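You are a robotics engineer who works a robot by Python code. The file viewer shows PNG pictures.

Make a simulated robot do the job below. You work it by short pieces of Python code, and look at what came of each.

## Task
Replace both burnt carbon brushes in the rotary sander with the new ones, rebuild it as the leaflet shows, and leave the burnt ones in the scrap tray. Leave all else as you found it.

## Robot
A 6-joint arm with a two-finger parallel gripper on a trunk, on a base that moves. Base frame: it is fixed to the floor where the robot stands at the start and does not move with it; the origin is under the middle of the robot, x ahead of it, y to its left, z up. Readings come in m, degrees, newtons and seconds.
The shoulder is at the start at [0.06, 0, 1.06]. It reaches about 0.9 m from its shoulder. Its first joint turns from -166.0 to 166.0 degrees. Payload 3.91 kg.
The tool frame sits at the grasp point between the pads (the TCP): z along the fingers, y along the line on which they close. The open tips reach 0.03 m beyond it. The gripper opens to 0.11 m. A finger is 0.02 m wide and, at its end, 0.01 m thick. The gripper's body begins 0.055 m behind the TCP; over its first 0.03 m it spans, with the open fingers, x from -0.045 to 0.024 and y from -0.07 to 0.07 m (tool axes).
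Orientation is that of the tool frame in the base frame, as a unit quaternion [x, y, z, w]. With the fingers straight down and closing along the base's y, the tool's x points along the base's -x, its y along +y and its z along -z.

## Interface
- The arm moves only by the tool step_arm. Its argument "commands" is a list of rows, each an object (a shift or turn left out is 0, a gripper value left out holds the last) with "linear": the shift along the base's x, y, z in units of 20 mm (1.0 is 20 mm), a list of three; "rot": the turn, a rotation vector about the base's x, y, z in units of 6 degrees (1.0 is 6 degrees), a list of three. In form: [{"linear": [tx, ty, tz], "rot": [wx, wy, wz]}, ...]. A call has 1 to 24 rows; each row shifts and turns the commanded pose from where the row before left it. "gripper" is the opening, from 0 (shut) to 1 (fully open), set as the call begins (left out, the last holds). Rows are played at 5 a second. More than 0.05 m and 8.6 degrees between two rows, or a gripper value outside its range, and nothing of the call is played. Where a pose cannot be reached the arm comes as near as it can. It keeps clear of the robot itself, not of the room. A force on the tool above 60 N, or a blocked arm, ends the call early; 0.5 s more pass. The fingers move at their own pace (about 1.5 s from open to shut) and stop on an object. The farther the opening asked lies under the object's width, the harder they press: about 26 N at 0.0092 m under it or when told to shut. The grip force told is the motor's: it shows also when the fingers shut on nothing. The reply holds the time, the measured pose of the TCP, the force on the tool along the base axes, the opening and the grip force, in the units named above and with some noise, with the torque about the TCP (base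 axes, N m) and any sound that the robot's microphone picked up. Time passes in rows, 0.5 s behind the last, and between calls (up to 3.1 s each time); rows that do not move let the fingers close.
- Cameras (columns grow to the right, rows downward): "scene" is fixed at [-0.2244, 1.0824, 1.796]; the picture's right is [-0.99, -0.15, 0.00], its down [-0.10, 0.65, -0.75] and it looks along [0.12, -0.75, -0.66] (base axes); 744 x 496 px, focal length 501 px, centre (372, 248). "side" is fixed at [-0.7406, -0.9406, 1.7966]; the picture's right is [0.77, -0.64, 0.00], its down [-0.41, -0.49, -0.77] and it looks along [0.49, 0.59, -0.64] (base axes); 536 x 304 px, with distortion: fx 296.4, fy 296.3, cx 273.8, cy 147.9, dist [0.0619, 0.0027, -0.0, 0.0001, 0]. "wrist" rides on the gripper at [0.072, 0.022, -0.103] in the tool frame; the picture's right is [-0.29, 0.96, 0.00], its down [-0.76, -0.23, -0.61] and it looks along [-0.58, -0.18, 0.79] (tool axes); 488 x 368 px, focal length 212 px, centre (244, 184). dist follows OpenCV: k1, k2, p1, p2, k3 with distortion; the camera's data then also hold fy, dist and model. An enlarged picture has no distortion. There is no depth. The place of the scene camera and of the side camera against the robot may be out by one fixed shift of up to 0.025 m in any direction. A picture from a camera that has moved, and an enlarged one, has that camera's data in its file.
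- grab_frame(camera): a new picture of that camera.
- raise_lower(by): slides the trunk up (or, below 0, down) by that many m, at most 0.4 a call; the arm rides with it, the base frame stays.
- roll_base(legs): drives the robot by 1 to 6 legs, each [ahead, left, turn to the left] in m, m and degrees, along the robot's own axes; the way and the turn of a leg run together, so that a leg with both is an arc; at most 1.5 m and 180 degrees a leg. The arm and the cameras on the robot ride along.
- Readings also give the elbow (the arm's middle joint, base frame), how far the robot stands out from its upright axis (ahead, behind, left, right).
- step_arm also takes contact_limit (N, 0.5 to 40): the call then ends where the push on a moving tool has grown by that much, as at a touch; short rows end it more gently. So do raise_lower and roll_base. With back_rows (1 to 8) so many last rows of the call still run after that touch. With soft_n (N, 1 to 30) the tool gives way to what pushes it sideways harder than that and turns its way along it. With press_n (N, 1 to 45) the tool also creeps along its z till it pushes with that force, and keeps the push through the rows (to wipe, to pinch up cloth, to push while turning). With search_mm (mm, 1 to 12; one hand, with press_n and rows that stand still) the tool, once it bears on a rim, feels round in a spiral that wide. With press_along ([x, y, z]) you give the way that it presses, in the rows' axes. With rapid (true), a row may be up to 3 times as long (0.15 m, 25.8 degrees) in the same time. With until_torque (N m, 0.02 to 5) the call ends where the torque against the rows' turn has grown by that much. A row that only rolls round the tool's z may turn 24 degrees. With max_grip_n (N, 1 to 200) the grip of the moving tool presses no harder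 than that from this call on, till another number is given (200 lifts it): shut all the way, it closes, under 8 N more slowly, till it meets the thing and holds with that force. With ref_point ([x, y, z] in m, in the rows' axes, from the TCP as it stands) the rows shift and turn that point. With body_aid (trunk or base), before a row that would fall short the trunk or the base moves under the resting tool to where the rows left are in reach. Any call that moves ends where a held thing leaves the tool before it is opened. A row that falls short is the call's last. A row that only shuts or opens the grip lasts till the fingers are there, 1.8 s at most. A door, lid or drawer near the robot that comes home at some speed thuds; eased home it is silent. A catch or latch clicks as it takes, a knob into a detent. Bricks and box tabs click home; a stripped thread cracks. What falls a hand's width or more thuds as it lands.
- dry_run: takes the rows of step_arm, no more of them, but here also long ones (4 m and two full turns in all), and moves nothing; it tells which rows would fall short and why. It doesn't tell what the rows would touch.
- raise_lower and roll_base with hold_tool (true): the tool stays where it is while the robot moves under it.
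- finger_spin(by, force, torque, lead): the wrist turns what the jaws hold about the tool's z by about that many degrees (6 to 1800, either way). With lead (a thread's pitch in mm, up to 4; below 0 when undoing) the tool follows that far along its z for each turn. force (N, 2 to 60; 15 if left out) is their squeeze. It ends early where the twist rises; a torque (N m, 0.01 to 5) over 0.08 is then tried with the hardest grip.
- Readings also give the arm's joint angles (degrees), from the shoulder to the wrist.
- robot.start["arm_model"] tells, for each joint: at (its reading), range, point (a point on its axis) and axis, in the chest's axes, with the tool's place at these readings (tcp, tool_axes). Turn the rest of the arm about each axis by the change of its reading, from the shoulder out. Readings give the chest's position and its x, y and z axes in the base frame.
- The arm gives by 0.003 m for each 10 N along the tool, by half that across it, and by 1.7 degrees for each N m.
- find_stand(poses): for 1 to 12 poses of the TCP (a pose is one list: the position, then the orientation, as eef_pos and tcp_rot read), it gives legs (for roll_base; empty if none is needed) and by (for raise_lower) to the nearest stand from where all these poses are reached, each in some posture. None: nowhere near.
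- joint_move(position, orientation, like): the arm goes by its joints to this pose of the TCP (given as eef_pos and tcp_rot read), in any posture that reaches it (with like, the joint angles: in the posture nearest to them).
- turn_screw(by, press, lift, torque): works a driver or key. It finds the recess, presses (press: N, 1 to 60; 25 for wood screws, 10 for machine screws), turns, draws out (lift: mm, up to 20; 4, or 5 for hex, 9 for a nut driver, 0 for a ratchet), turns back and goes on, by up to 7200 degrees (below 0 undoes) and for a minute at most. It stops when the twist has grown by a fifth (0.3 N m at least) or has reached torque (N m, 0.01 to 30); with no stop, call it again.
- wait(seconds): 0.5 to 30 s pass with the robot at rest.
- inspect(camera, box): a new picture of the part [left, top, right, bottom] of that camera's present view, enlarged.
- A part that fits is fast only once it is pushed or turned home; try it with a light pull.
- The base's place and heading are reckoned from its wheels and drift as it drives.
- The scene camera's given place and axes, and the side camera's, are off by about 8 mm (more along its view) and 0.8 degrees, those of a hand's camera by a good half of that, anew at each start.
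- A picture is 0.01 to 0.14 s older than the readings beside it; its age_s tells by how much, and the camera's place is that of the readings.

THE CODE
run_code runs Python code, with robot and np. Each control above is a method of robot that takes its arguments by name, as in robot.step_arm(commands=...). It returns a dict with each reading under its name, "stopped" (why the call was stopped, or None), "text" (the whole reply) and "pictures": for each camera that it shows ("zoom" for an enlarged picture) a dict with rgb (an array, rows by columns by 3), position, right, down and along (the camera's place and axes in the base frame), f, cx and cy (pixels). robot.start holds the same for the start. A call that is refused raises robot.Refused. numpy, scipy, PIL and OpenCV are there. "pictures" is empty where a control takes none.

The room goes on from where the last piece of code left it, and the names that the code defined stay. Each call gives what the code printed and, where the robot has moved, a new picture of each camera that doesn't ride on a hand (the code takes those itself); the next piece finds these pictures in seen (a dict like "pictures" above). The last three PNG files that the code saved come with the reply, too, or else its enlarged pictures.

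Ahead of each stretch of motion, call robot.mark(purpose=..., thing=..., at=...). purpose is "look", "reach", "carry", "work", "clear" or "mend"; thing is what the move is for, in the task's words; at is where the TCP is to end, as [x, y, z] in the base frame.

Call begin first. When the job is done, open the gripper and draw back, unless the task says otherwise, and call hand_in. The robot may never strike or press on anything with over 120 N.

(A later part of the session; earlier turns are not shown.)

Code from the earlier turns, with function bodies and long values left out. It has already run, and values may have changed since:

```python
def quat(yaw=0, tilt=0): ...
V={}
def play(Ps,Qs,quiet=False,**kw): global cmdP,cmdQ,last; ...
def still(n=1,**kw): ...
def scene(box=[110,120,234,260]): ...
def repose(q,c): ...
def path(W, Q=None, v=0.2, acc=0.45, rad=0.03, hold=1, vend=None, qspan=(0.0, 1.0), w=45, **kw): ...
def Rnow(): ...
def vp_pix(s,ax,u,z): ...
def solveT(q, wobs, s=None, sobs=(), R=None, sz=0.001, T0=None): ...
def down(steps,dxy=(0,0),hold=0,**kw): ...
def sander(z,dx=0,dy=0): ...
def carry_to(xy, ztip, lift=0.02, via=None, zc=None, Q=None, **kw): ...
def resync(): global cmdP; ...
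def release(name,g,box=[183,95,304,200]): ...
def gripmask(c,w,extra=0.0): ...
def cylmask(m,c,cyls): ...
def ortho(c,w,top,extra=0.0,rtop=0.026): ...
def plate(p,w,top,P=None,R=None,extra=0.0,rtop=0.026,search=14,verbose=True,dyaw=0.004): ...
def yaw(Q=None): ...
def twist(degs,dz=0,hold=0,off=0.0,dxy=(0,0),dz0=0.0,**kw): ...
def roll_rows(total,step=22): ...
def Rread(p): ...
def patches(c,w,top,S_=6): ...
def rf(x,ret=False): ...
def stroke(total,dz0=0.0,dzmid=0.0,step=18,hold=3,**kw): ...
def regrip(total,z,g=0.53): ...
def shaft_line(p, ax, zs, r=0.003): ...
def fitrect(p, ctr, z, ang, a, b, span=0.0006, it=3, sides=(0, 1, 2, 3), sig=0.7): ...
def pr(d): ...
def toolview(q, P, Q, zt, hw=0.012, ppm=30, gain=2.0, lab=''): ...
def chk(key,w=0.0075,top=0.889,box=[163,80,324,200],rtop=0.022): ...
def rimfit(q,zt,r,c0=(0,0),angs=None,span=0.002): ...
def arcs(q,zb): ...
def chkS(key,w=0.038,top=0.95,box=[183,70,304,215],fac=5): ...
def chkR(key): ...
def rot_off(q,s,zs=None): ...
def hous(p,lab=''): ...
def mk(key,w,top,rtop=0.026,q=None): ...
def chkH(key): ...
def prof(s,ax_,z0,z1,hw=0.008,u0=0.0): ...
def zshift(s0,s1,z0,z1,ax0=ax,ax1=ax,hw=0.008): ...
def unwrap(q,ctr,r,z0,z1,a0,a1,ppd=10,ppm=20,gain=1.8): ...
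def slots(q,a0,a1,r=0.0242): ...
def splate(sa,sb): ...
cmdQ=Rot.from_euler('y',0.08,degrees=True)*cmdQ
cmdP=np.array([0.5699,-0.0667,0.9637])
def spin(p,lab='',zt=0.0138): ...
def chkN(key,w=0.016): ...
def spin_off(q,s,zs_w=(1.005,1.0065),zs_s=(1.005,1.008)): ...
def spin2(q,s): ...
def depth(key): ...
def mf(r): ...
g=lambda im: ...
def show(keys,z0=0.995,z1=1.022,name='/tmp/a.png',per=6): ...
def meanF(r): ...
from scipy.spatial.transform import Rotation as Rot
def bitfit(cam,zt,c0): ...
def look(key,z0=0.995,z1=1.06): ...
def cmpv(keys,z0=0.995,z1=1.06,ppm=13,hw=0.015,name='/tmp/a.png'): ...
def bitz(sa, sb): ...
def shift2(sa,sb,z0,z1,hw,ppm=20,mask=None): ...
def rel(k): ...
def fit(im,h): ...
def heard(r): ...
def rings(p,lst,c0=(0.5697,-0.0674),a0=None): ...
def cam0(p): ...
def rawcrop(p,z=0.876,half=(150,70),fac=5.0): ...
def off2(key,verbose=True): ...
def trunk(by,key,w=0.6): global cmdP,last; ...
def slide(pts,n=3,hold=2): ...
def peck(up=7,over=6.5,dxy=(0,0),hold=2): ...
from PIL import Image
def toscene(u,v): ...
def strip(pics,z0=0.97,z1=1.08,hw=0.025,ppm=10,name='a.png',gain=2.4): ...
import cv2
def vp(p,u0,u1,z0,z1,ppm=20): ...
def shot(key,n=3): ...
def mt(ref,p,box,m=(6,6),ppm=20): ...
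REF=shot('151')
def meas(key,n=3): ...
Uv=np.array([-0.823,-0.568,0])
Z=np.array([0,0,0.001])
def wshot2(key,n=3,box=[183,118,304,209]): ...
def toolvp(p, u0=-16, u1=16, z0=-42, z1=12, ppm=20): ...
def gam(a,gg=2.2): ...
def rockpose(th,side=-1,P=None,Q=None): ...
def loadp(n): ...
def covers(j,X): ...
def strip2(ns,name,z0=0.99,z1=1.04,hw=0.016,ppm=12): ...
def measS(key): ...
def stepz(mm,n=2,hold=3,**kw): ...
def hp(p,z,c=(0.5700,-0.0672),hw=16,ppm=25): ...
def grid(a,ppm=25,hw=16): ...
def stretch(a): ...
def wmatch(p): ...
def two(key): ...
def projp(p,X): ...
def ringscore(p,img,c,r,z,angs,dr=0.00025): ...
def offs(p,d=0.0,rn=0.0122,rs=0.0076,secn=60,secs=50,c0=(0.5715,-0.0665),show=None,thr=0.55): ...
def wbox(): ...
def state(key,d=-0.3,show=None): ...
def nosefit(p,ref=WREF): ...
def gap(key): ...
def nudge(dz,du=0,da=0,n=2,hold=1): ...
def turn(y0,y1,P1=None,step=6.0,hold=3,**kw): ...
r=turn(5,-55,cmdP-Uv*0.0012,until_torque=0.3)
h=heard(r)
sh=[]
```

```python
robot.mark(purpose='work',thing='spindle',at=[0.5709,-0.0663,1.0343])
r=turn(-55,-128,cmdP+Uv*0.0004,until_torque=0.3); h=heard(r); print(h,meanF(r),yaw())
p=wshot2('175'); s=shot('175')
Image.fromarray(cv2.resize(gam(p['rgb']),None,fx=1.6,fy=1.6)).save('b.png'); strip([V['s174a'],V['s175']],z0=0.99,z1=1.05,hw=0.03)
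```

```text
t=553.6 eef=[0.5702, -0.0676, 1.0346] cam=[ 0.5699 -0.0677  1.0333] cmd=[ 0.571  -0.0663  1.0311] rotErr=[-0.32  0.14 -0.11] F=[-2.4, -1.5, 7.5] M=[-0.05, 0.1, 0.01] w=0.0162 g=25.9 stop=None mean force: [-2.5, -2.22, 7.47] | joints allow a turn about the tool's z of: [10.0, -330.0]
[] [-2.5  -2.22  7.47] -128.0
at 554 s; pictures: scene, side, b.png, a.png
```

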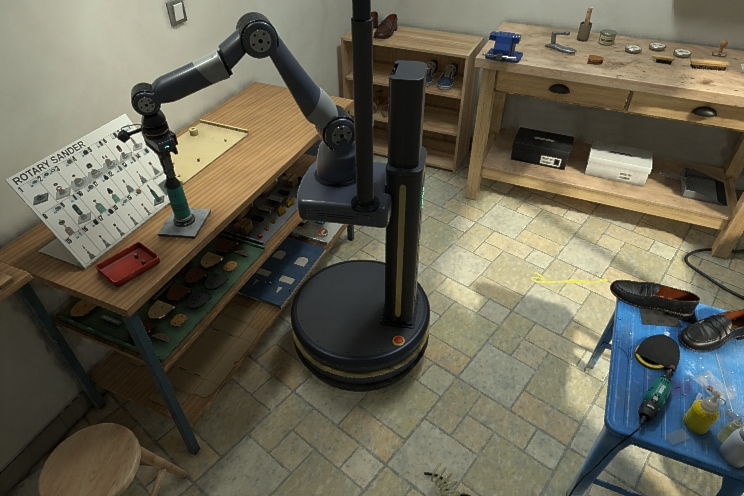

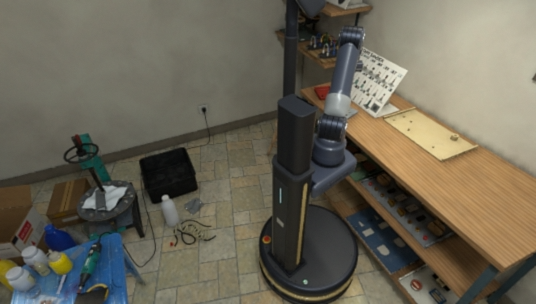

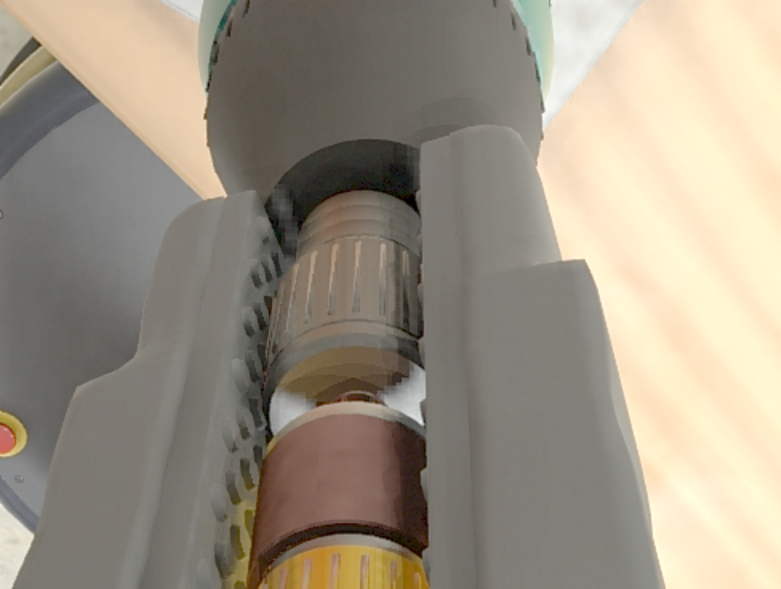

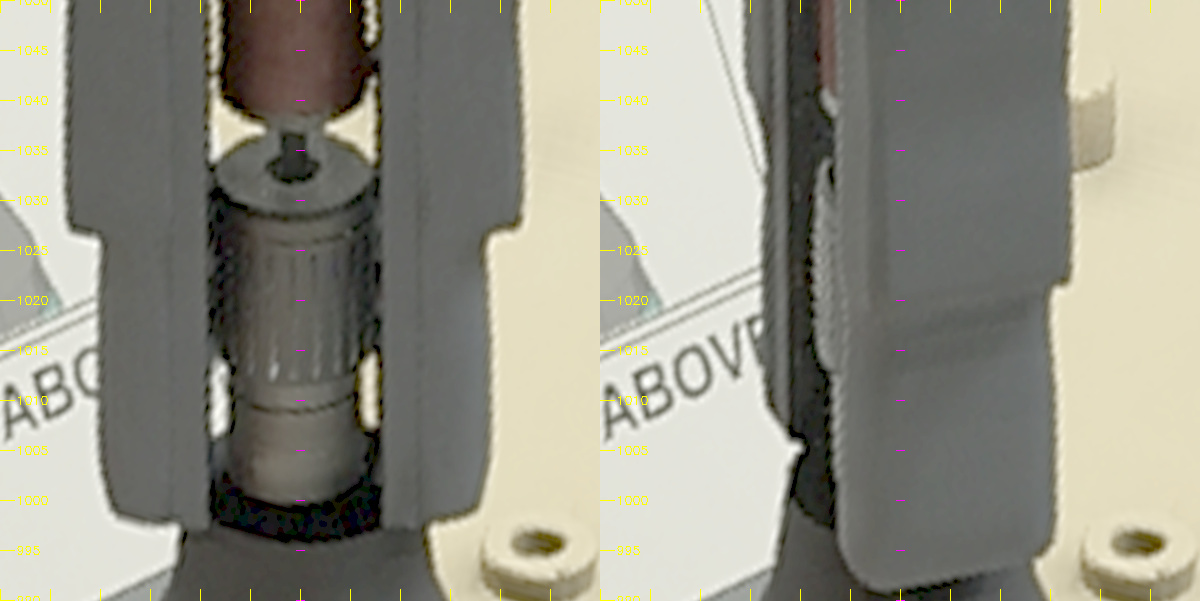

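```python
robot.mark(purpose='work',thing='spindle',at=[0.5705,-0.0668,1.038])
P0=cmdP.copy(); P1=np.array([0.5705,-0.0668,1.0385]); n=10
Ps=[P0+(P1-P0)*min(1,(i+1)/4) for i in range(n)]+[P1]*5
Qs=[quat(-128+73*max(0,i)/(n-1)) for i in range(n)]+[quat(-55)]*5
r=play(Ps,Qs); print(heard(r),meanF(r)); s=shot('176'); print(mt(REF,s,(-5,5,1024,1037),(3,6)))
strip([V['s174a'],V['s176']],z0=0.99,z1=1.05,hw=0.03)
```

```text
t=556.7 eef=[0.5702, -0.0678, 1.0391] cam=[ 0.5681 -0.0688  1.0403] cmd=[ 0.5705 -0.0668  1.0385] rotErr=[ 0.1  -0.19  0.09] F=[0.6, -0.1, -0.2] M=[-0.02, 0.0, 0.01] w=0.0162 g=26.2 stop=None mean force: [-0.01, -0.13, -0.8] | joints allow a turn about the tool's z of: [80.0, -250.0]
[] [-0.01 -0.13 -0.8 ]
[0.7    5.6    0.9319]
at 557 s; pictures: scene, side, a.png
```

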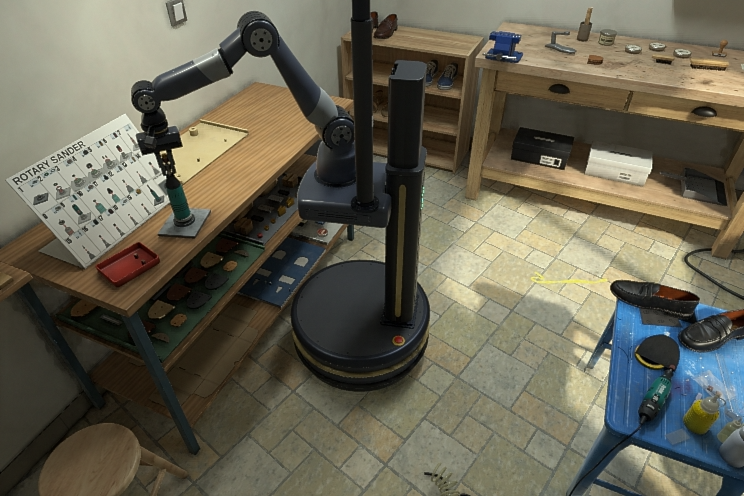

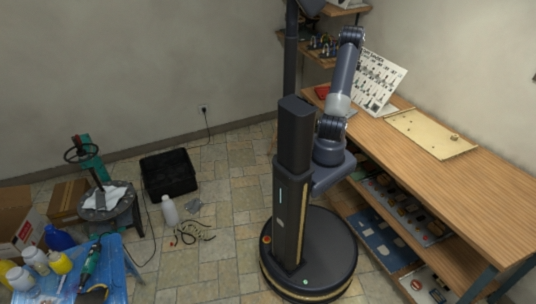

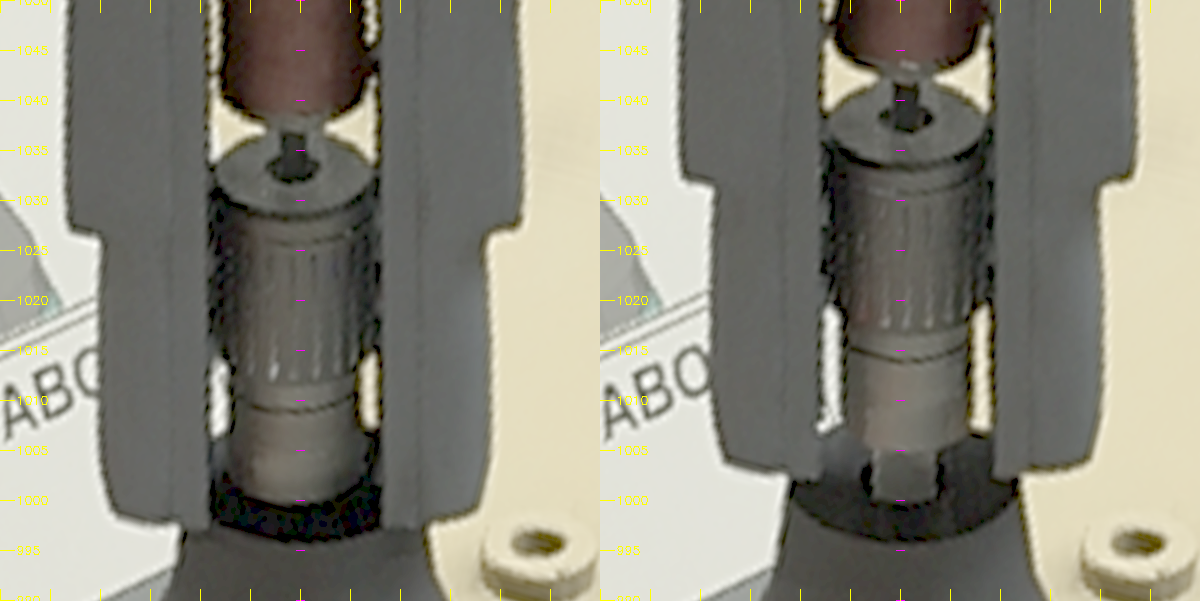

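```python
robot.mark(purpose='mend',thing='spindle',at=[0.5688,-0.0678,1.037])
xy=np.array([0.5705,-0.0666])
zs=[1.043,1.048,1.050,1.048,1.045,1.042,1.040,1.038,1.0372]
r=play([np.r_[xy,z] for z in zs],[cmdQ]*len(zs),contact_limit=3,quiet=True); print(heard(r),r['stopped'],r['eef_pos'])
if not r['stopped']:
    r=nudge(0,2.2,0,4,4); F=meanF(r); print(heard(r),F,'side',round(F@Uv,2),r['eef_pos'],r['ft_torque'])
s=shot('177'); print(mt(REF,s,(-5,5,1024,1037),(4,6)),mt(REF,s,(-26,26,962,992),(2,2)))
strip([V['s176'],V['s177']],z0=0.99,z1=1.05,hw=0.03)
```

```text
[] None [0.5707, -0.0662, 1.039]
[] [ 1.28  0.03 -0.37] side -1.07 [0.5685, -0.0678, 1.0382] [0.02, -0.01, 0.01]
[2.2    3.4    0.9504] [0.     0.     0.9993]
at 560 s; pictures: scene, side, a.png
```

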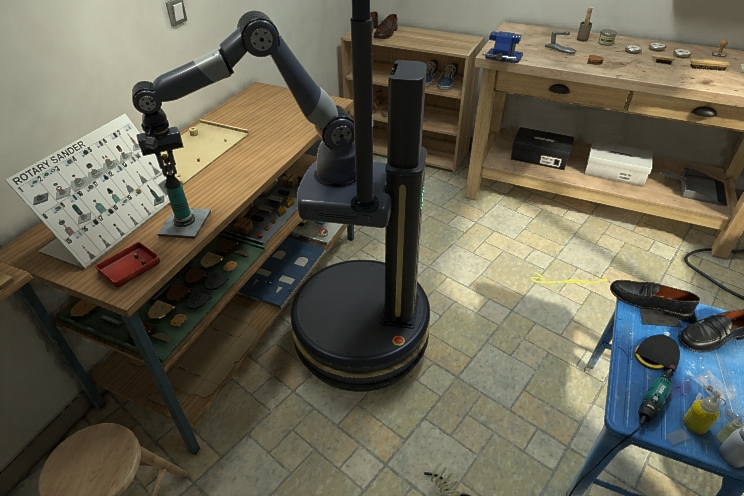

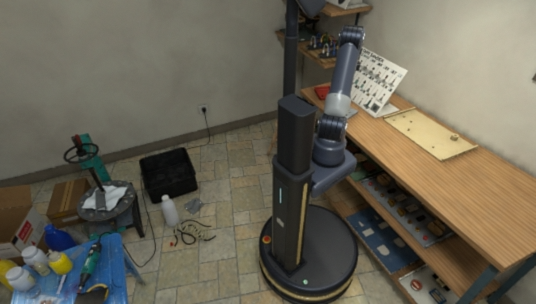

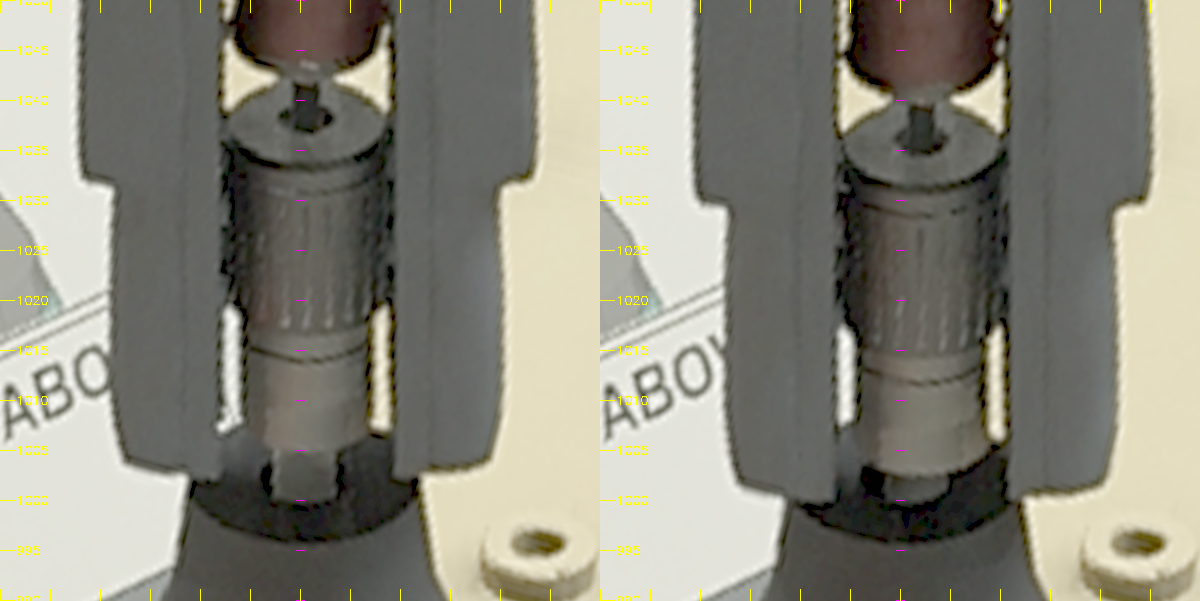

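```python
robot.mark(purpose='work',thing='spindle',at=[0.5682,-0.0682,1.0343])
r=nudge(0,0.8,0,2,4); F=meanF(r); print(heard(r),F,'side',round(F@Uv,2))
for i in range(6):
    if abs(F@Uv)>7: break
    r=stepz(1.2,3,3); F=meanF(r); h=heard(r); s=shot(f'178_{i}',2)
    nt=mt(REF,s,(-5,5,1024,1037),(4,6)); no=mt(REF,s,(-26,26,962,992),(2,2))
    print(i,round(cmdP[2],4),h,F,'side',round(F@Uv,2),'nut',nt.round(2),'nose',no.round(2),r['ft_torque'])
    if h or F[2]>11: break
strip([V['s177'],s],z0=0.99,z1=1.05,hw=0.03)
```

```text
[] [ 2.77  0.05 -0.61] side -2.31
0 1.036 [] [ 0.98  0.73 -0.89] side -1.22 nut [2.7  3.85 0.94] nose [0. 0. 1.] [0.02, -0.02, -0.01]
1 1.0348 [] [ 0.76  0.5  -0.62] side -0.91 nut [2.6  2.75 0.95] nose [0. 0. 1.] [0.0, -0.04, 0.0]
2 1.0336 [] [1.04 1.92 1.66] side -1.95 nut [2.8  1.7  0.93] nose [0. 0. 1.] [0.08, -0.06, -0.02]
3 1.0324 [] [2.56 1.4  4.05] side -2.9 nut [2.95 1.25 0.94] nose [0. 0. 1.] [0.05, -0.09, 0.01]
4 1.0312 [] [2.79 1.68 4.14] side -3.25 nut [2.9  0.35 0.94] nose [0. 0. 1.] [0.01, -0.03, -0.02]
5 1.03 [] [3.01 0.75 6.81] side -2.9 nut [2.95 0.3  0.95] nose [0. 0. 1.] [0.02, -0.03, -0.04]
at 570 s; pictures: scene, side, a.png
```

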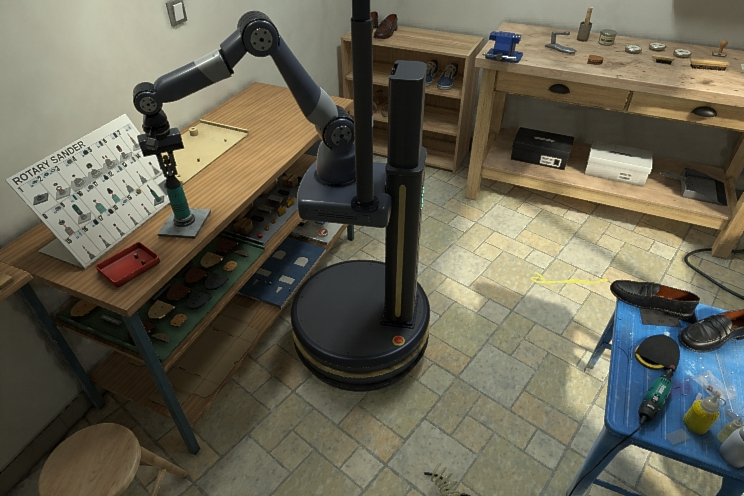

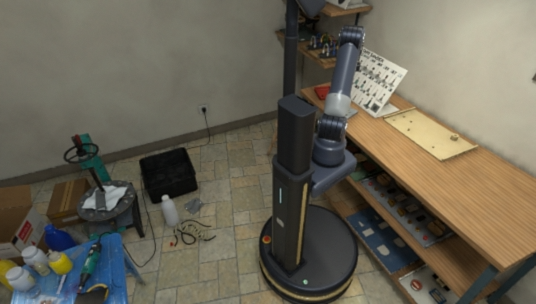

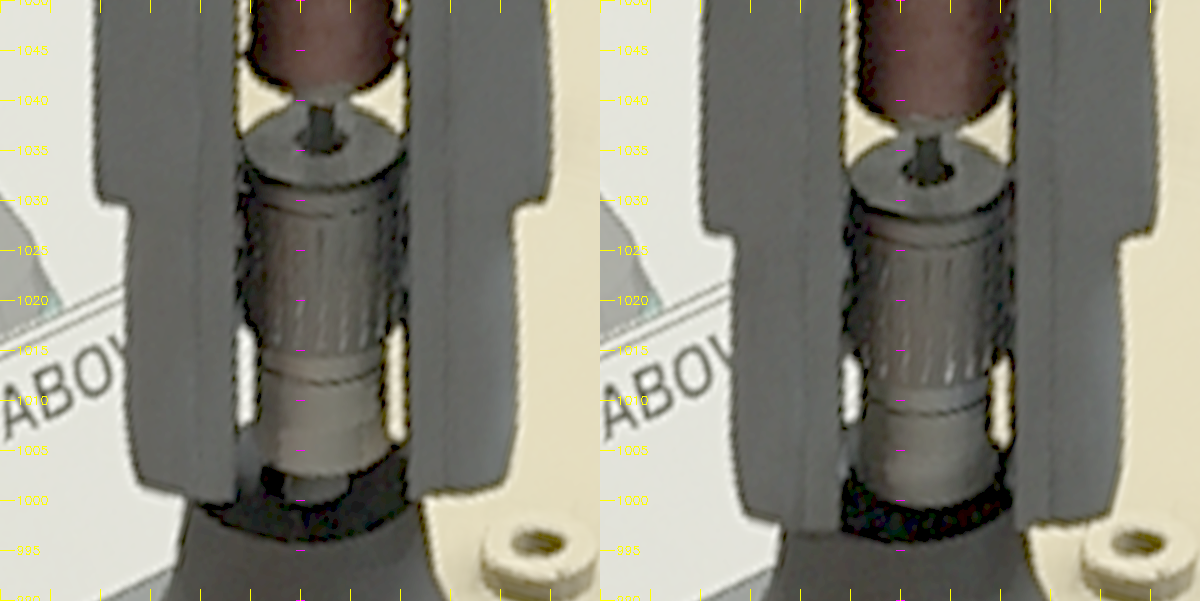

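```python
robot.mark(purpose='mend',thing='collet nut of the spindle',at=[0.5705,-0.0667,1.055])
xy=np.array([0.5706,-0.0666]); P0=cmdP.copy()
Ps=[np.r_[P0[:2]+(xy-P0[:2])*s,z] for s,z in ((0.2,1.033),(0.6,1.035),(1,1.0362))]
r=play(Ps,[cmdQ]*3,quiet=True); print(heard(r))
zs=[1.0362,1.038,1.044,1.051,1.055,1.0555]
r=play([np.r_[xy,z] for z in zs],[cmdQ]*len(zs),gripper=0.21,quiet=True); print(heard(r))
r=still(3,gripper=0.0); print(heard(r))
s=shot('179'); nt=mt(REF,s,(-5,5,1024,1037),(4,6)); print(nt, mt(REF,s,(-26,26,962,992),(2,2)))
strip([V['s166'],s],z0=0.99,z1=1.05,hw=0.03)
```

```text
[]
[]
t=573.7 eef=[0.5711, -0.0679, 1.0571] cam=[ 0.5687 -0.0691  1.0562] cmd=[ 0.5706 -0.0666  1.0555] rotErr=[-0.11 -0.1   0.16] F=[0.3, -0.3, 0.6] M=[0.0, -0.02, -0.01] w=0.0159 g=26.1 stop=None mean force: [-0.24, -0.11, 0.1] | joints allow a turn about the tool's z of: [80.0, -250.0]
[]
[0.45   1.7    0.9339] [0.     0.     0.9973]
at 574 s; pictures: scene, side, a.png
```

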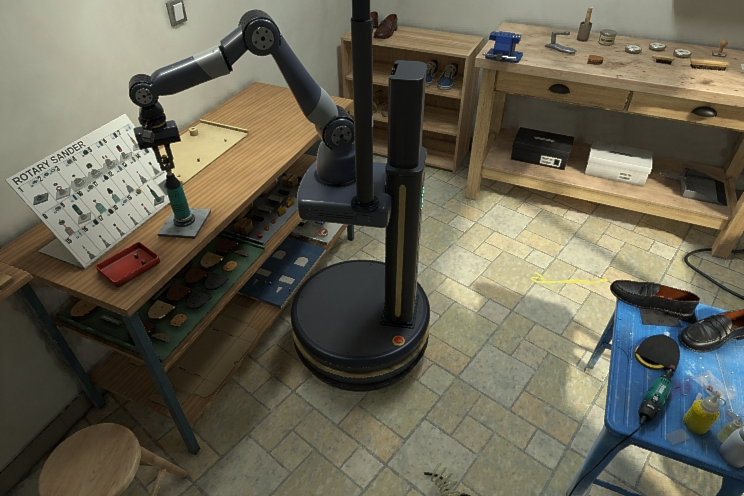

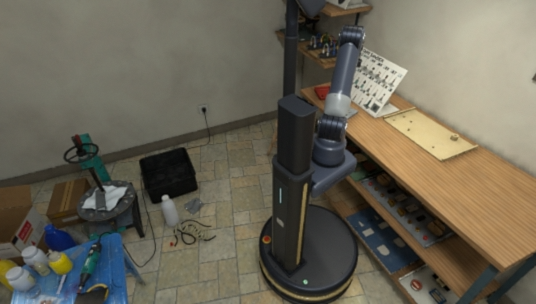

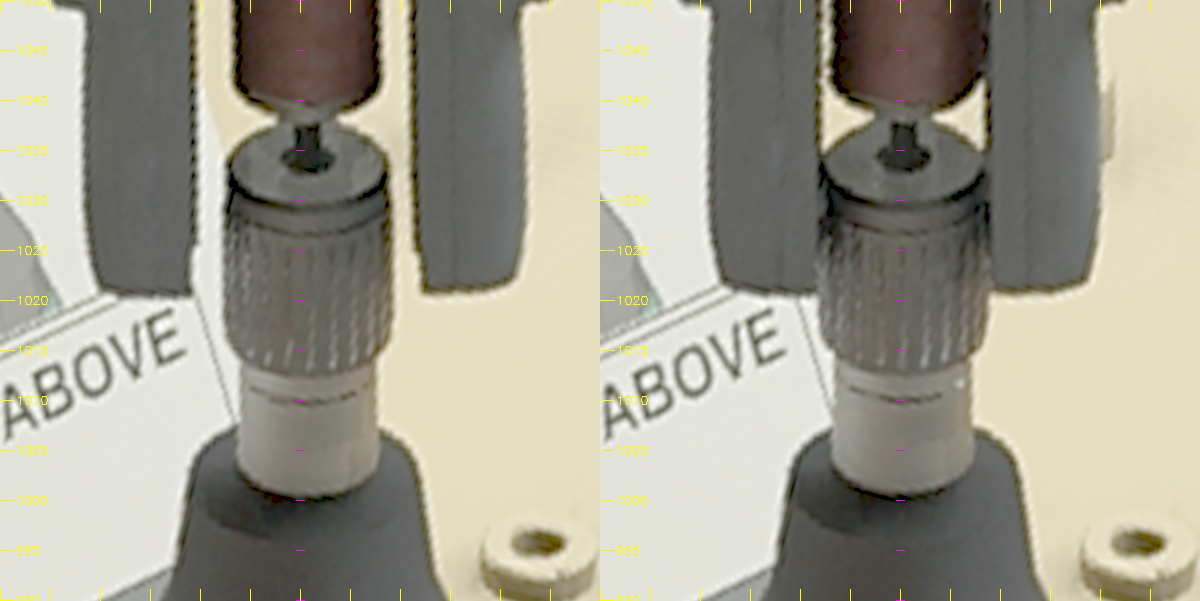

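```python
robot.mark(purpose='work',thing='spindle',at=[0.5706,-0.0666,1.048])
zs=[1.0585,1.0605,1.0605,1.0365,1.0455,1.0455,1.0455,1.0455]
r=play([np.r_[xy,z] for z in zs],[cmdQ]*len(zs)); h=heard(r); print(h,meanF(r))
s=shot('180'); nt=mt(REF,s,(-5,5,1024,1037),(4,6)); print(nt, mt(REF,s,(-26,26,962,992),(2,2)))
strip([V['s179'],s],z0=0.99,z1=1.05,hw=0.03)
```

```text
t=575.4 eef=[0.5701, -0.0672, 1.0514] cam=[ 0.5679 -0.0695  1.0501] cmd=[ 0.5706 -0.0666  1.0455] rotErr=[ 0.07 -0.18  0.19] F=[-0.7, -0.5, 9.0] M=[0.02, -0.02, -0.01] w=0.0159 g=26.2 stop=None mean force: [-0.12, -0.04, 8.75] | joints allow a turn about the tool's z of: [80.0, -250.0]
[] [-0.12 -0.04  8.75]
[ 1.55   -2.      0.6313] [0.     0.     0.9976]
at 575 s; pictures: scene, side, a.png
```

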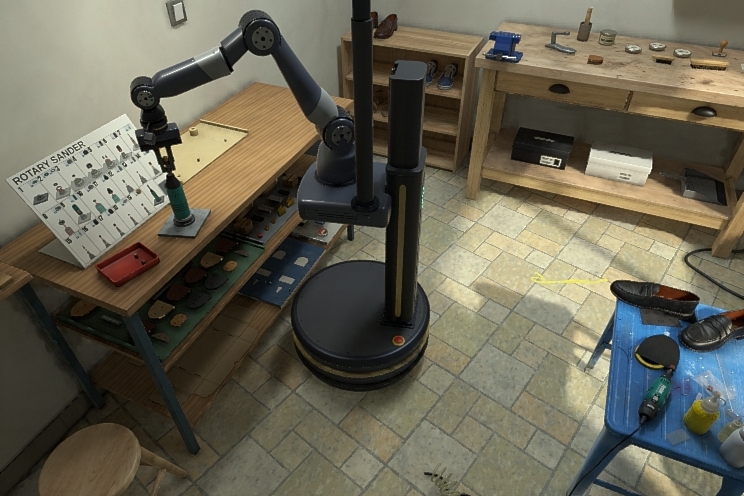

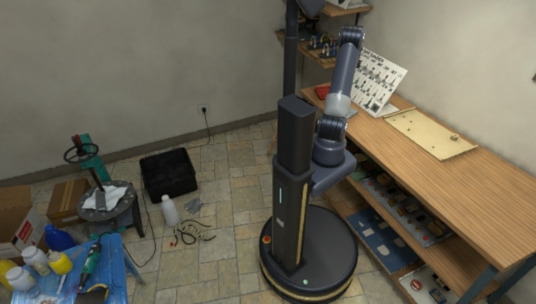

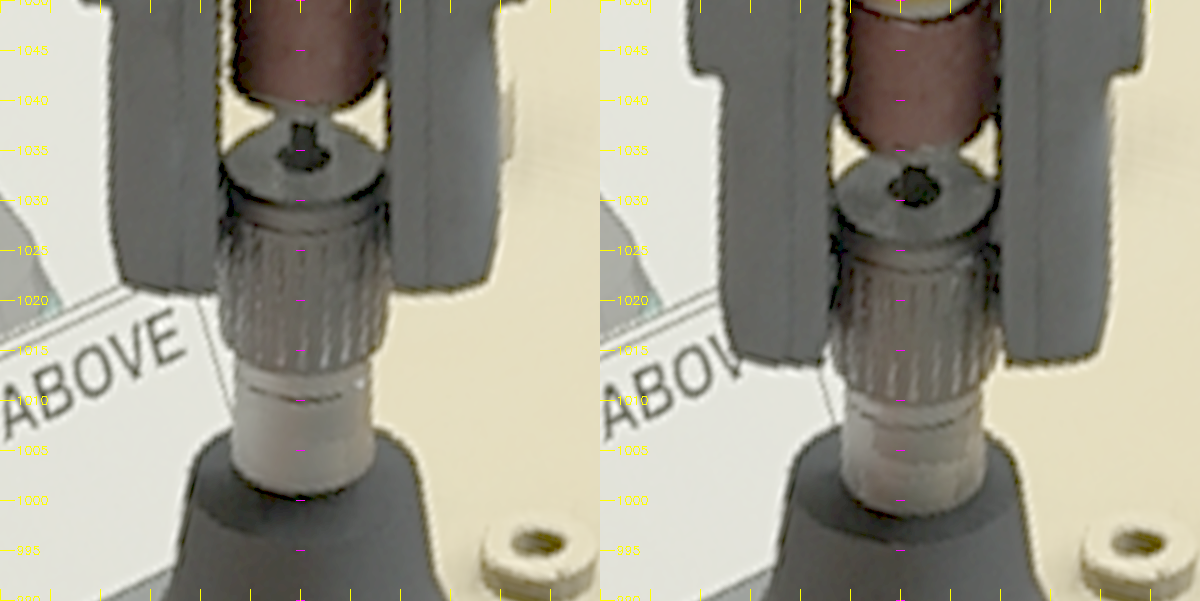

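```python
robot.mark(purpose='mend',thing='collet nut of the spindle',at=[0.5702,-0.0670,1.050])
P0=cmdP.copy(); P1=np.array([0.5703,-0.0669,1.0495]); n=11
Ps=[P0+(P1-P0)*0.5]*2+[P1]*n+[P1]; Qs=[quat(-55)]*2+[quat(-55+90*(i+1)/n) for i in range(n)]+[quat(35)]
r=play(Ps,Qs,gripper=0.30,quiet=True); print(heard(r),r['ft_force']); s1=shot('181a')
r=still(4,gripper=0.0,max_grip_n=15); print(heard(r),meanF(r)); s=shot('181b')
sh=[]; state('181b',d=-0.5,show=sh)
p=wshot2('181',box=[183,100,304,191])
Image.fromarray(cv2.resize(gam(p['rgb']),None,fx=1.6,fy=1.6)).save('b.png'); strip([s1,s],z0=0.99,z1=1.075,hw=0.03)
```

```text
[] [-1.0, -0.7, 1.1]
t=580.1 eef=[0.5702, -0.0672, 1.0514] cam=[ 0.5701 -0.067   1.0519] cmd=[ 0.5703 -0.0669  1.0495] rotErr=[-0.16  0.22 -0.04] F=[-0.4, 0.1, 0.2] M=[-0.02, 0.0, 0.03] w=0.0163 g=14.8 stop=None mean force: [0.11, -0.02, -0.19] | joints allow a turn about the tool's z of: [170.0, -160.0]
[] [ 0.11 -0.02 -0.19]
181b xy [-1.99  0.53] u,a 1.34 -1.56 q 0.49 0.71 | scene u 1.55 d -0.32 q 0.96
at 580 s; pictures: scene, side, b.png, a.png
```

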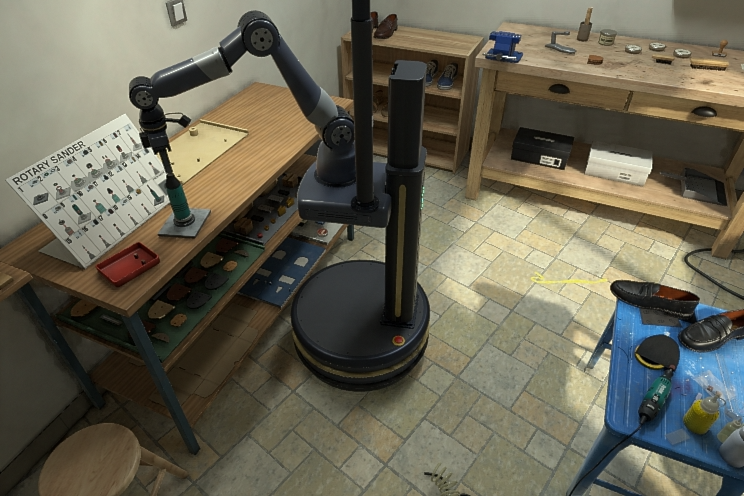

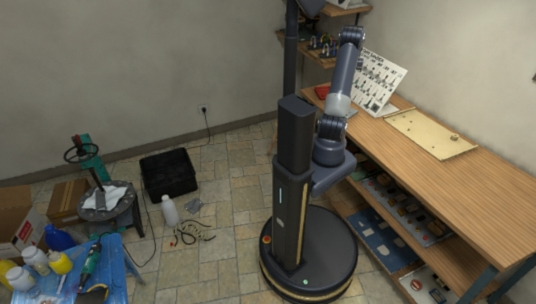

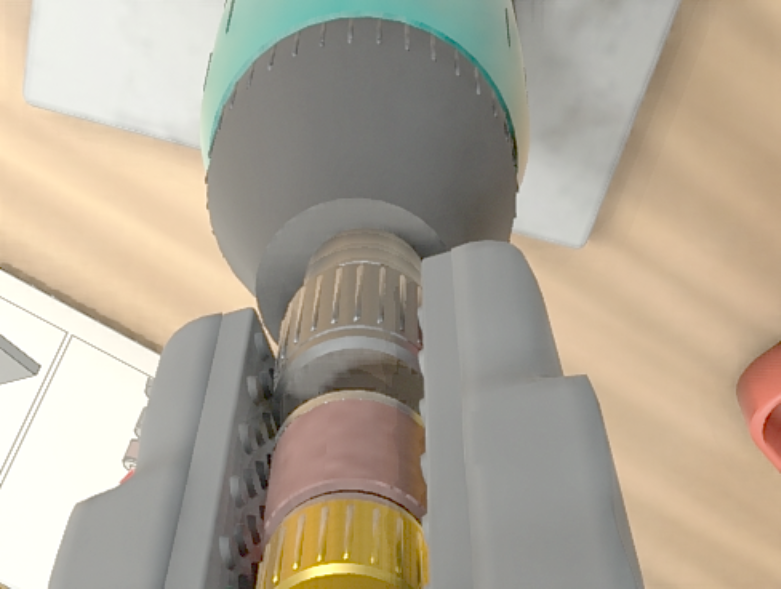

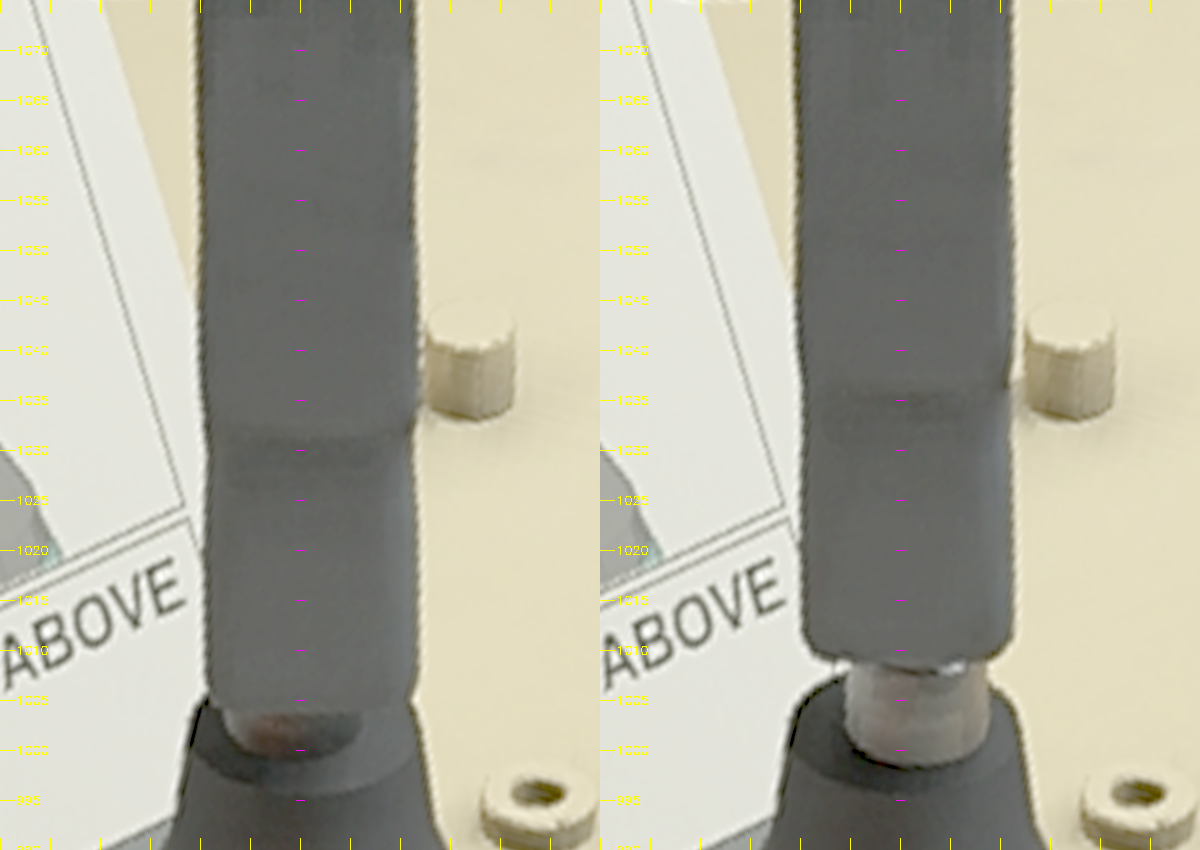

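```python
robot.mark(purpose='mend',thing='spindle',at=[0.5708,-0.0672,1.053])
xy=np.array([0.5710,-0.0672])
zs=[1.052,1.056,1.057,1.056,1.0545,1.054]
r=play([np.r_[xy,z] for z in zs],[cmdQ]*len(zs),quiet=True); print(heard(r),r['eef_pos'],r['ft_force'])
state('182a',d=2.5)
n=11; Ps=[cmdP.copy()]*2+[np.array([0.5705,-0.0670,1.051])]*(n+1); Qs=[quat(35)]*2+[quat(35+90*(i+1)/n) for i in range(n)]+[quat(125)]
r=play(Ps,Qs,gripper=0.24,quiet=True); print(heard(r),r['eef_pos'],r['ft_force'])
sh=[]; state('182b',d=1.0,show=sh)
strip([V['s166'],V['s182a'],V['s182b']],z0=0.99,z1=1.075,hw=0.025)
```

```text
[] [0.5708, -0.0682, 1.0575] [0.4, -0.2, -0.4]
182a xy [ 0.06 -0.62] u,a 0.3 0.54 q 0.55 0.99 | scene u 1.7 d 2.64 q 0.74
[] [0.5704, -0.0669, 1.0529] [-0.1, 0.1, 0.1]
182b xy [0.37 0.37] u,a -0.52 -0.1 q 0.52 0.86 | scene u -0.3 d 1.0 q 0.93
at 585 s; pictures: scene, side, a.png
```

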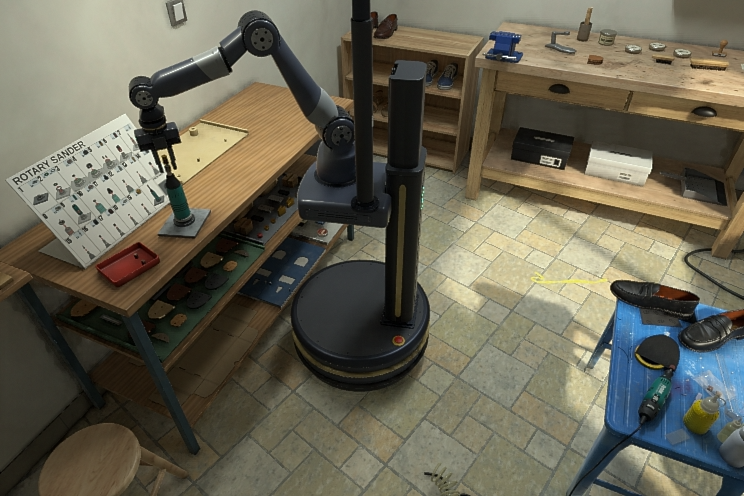

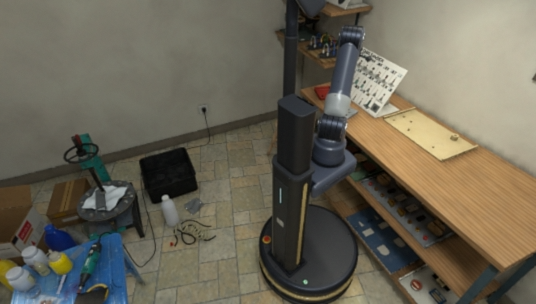

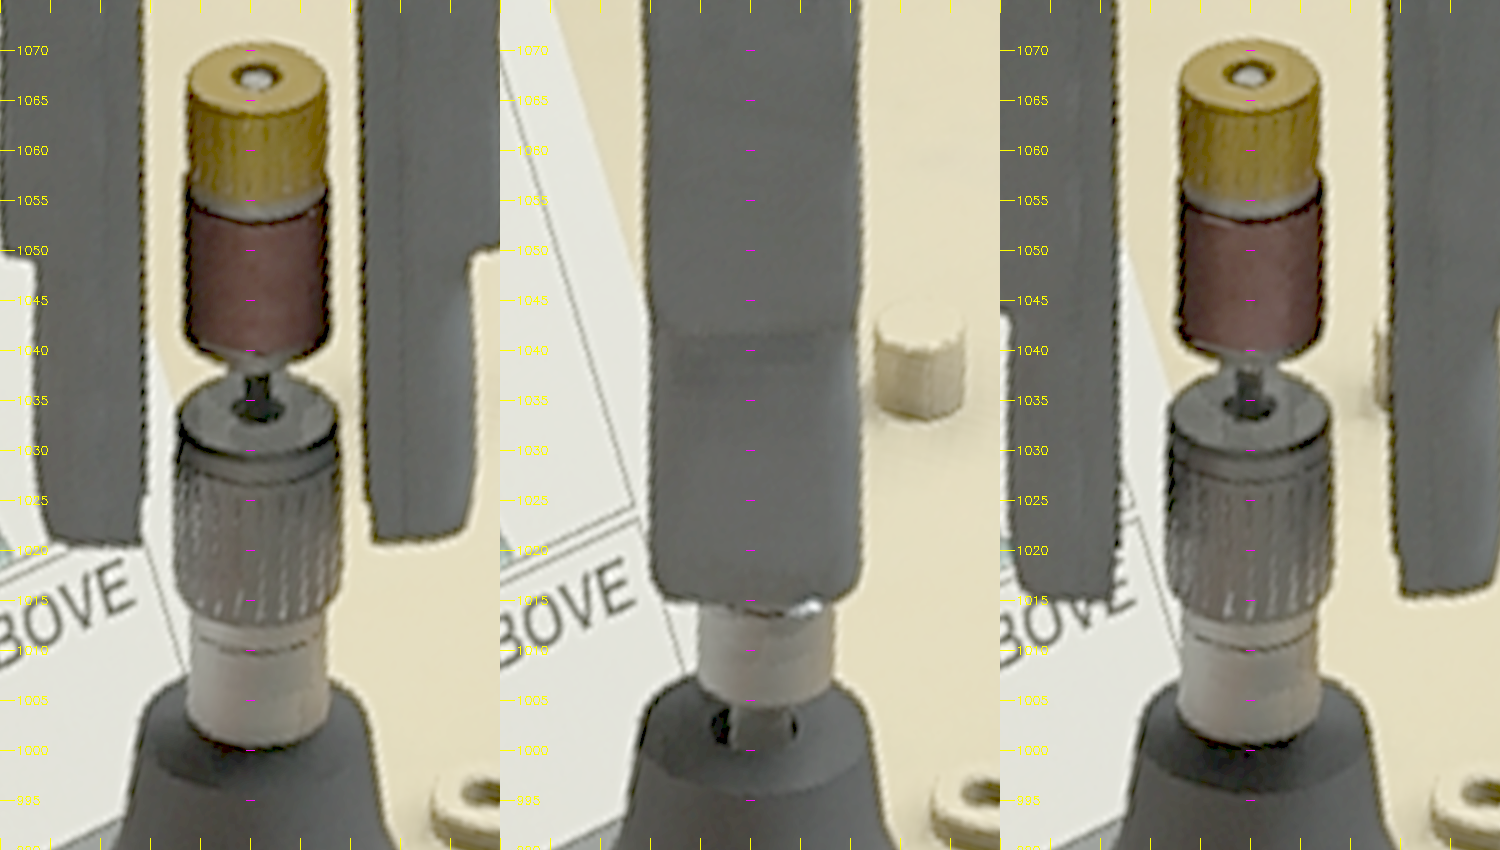

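```python
robot.mark(purpose='work',thing='spindle',at=[0.5705,-0.0670,1.050])
r=robot.finger_spin(by=720,force=10,torque=0.06,lead=0.5); print(r['text']); last=r
sh=[]; 
try: state('183',d=1.0,show=sh)
except Exception as e: print(e); shot('183')
strip([V['s182b'],V['s183']],z0=0.99,z1=1.075,hw=0.025)
```

```text
time: 620.6
eef_pos: [0.5696, -0.0662, 1.0525]
tcp_rot: [0.464, 0.886, -0.009, 0.0]
ft_force: [-0.4, 0.4, -0.7]
mean force: [0.1, 0.08, -0.28]
ft_torque: [0.01, 0.02, 0.03]
width: 0.0266
grasp_force: 0.1
joint angles: [-31.4, 37.5, 0.0, 66.1, -0.7, 77.2, 85.8]
elbow: [0.2931, -0.2263, 1.3698]
trunk travel left (down, up): [-0.5, 0.09]
robot x, y, heading: [0.0632, -0.3259, -1.0]
stands out: [0.561, 0.296, 0.365, 0.296]
chest position: [0.0653, -0.3236, 1.0598]
chest axes: [[0.9999, -0.017, -0.0007], [0.017, 0.9999, -0.0011], [0.0008, 0.001, 1.0]]
fingers rolled: 720.0
strokes: 5
183 xy [ 0.06 -0.07] u,a -0.01 0.1 q -0.01 0.68 | scene u -0.3 d 0.85 q 0.94
at 621 s; pictures: scene, side, a.png
```

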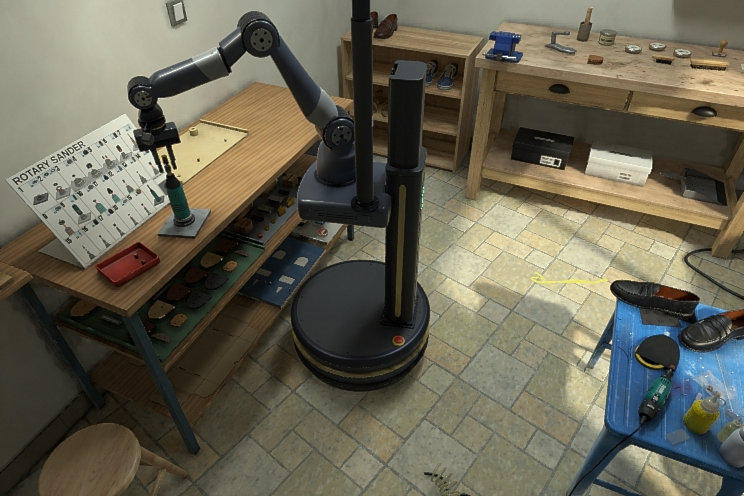

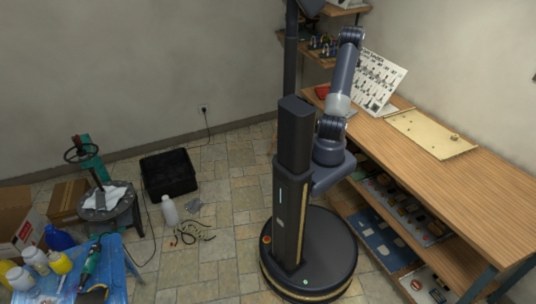

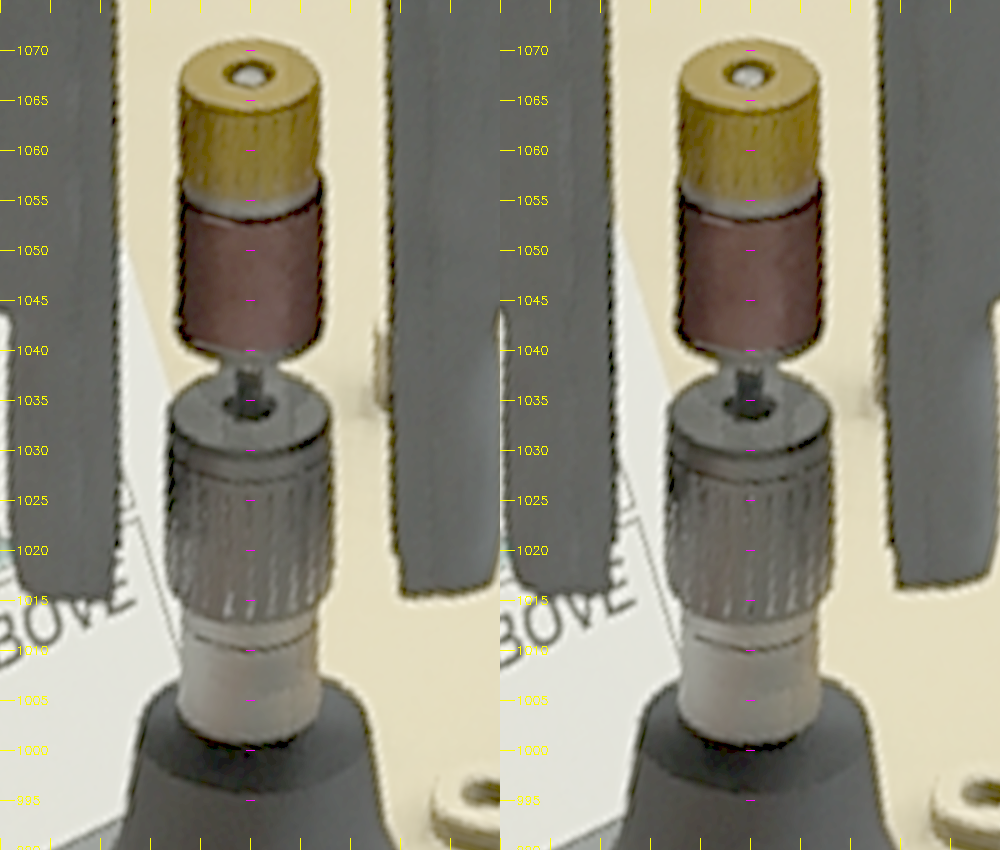

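```python
cmdQ=quat(-55); cmdP=np.array([0.5700,-0.0666,1.0515])
try: 
    R_=Rot.from_quat(last['tcp_rot']); print((quat(-55)*R_.inv()).as_rotvec(degrees=True))
except Exception as e: print(e)
robot.mark(purpose='mend',thing='spindle',at=[0.5662,-0.0694,1.061])
r=robot.step_arm(commands=[{'linear':[0,0,0]}]*3,gripper=0.0,max_grip_n=200); last=r; print(r['eef_pos'],r['tcp_rot'],r['width'],heard(r))
shot('184a')
P0=cmdP.copy(); P1=P0+Uv*0.005
Ps=[P0+Z*3,P0+Z*8,P0+Z*12,P0+Uv*0.002+Z*13,P1+Z*13,P1+Z*12,P1+Z*11.5,P1+Z*11.5]
r=play(Ps,[cmdQ]*len(Ps),contact_limit=3); print(heard(r)); shot('184b')
strip([V['s184a'],V['s184b']],z0=0.99,z1=1.055,hw=0.025,ppm=13)
```

```text
[ 0.9146 -0.4761  0.2823]
[0.5709, -0.0663, 1.0532] [0.463, 0.886, -0.007, 0.0] 0.0158 []
t=623.6 eef=[0.5668, -0.0695, 1.0644] cam=[ 0.5665 -0.0691  1.0632] cmd=[ 0.5659 -0.0694  1.063 ] rotErr=[-0.94  0.54 -0.22] F=[-0.1, -0.5, -1.3] M=[0.01, 0.0, 0.01] w=0.0158 g=26.6 stop=None joints allow a turn about the tool's z of: [80.0, -250.0]
[]
at 624 s; pictures: scene, side, a.png
```

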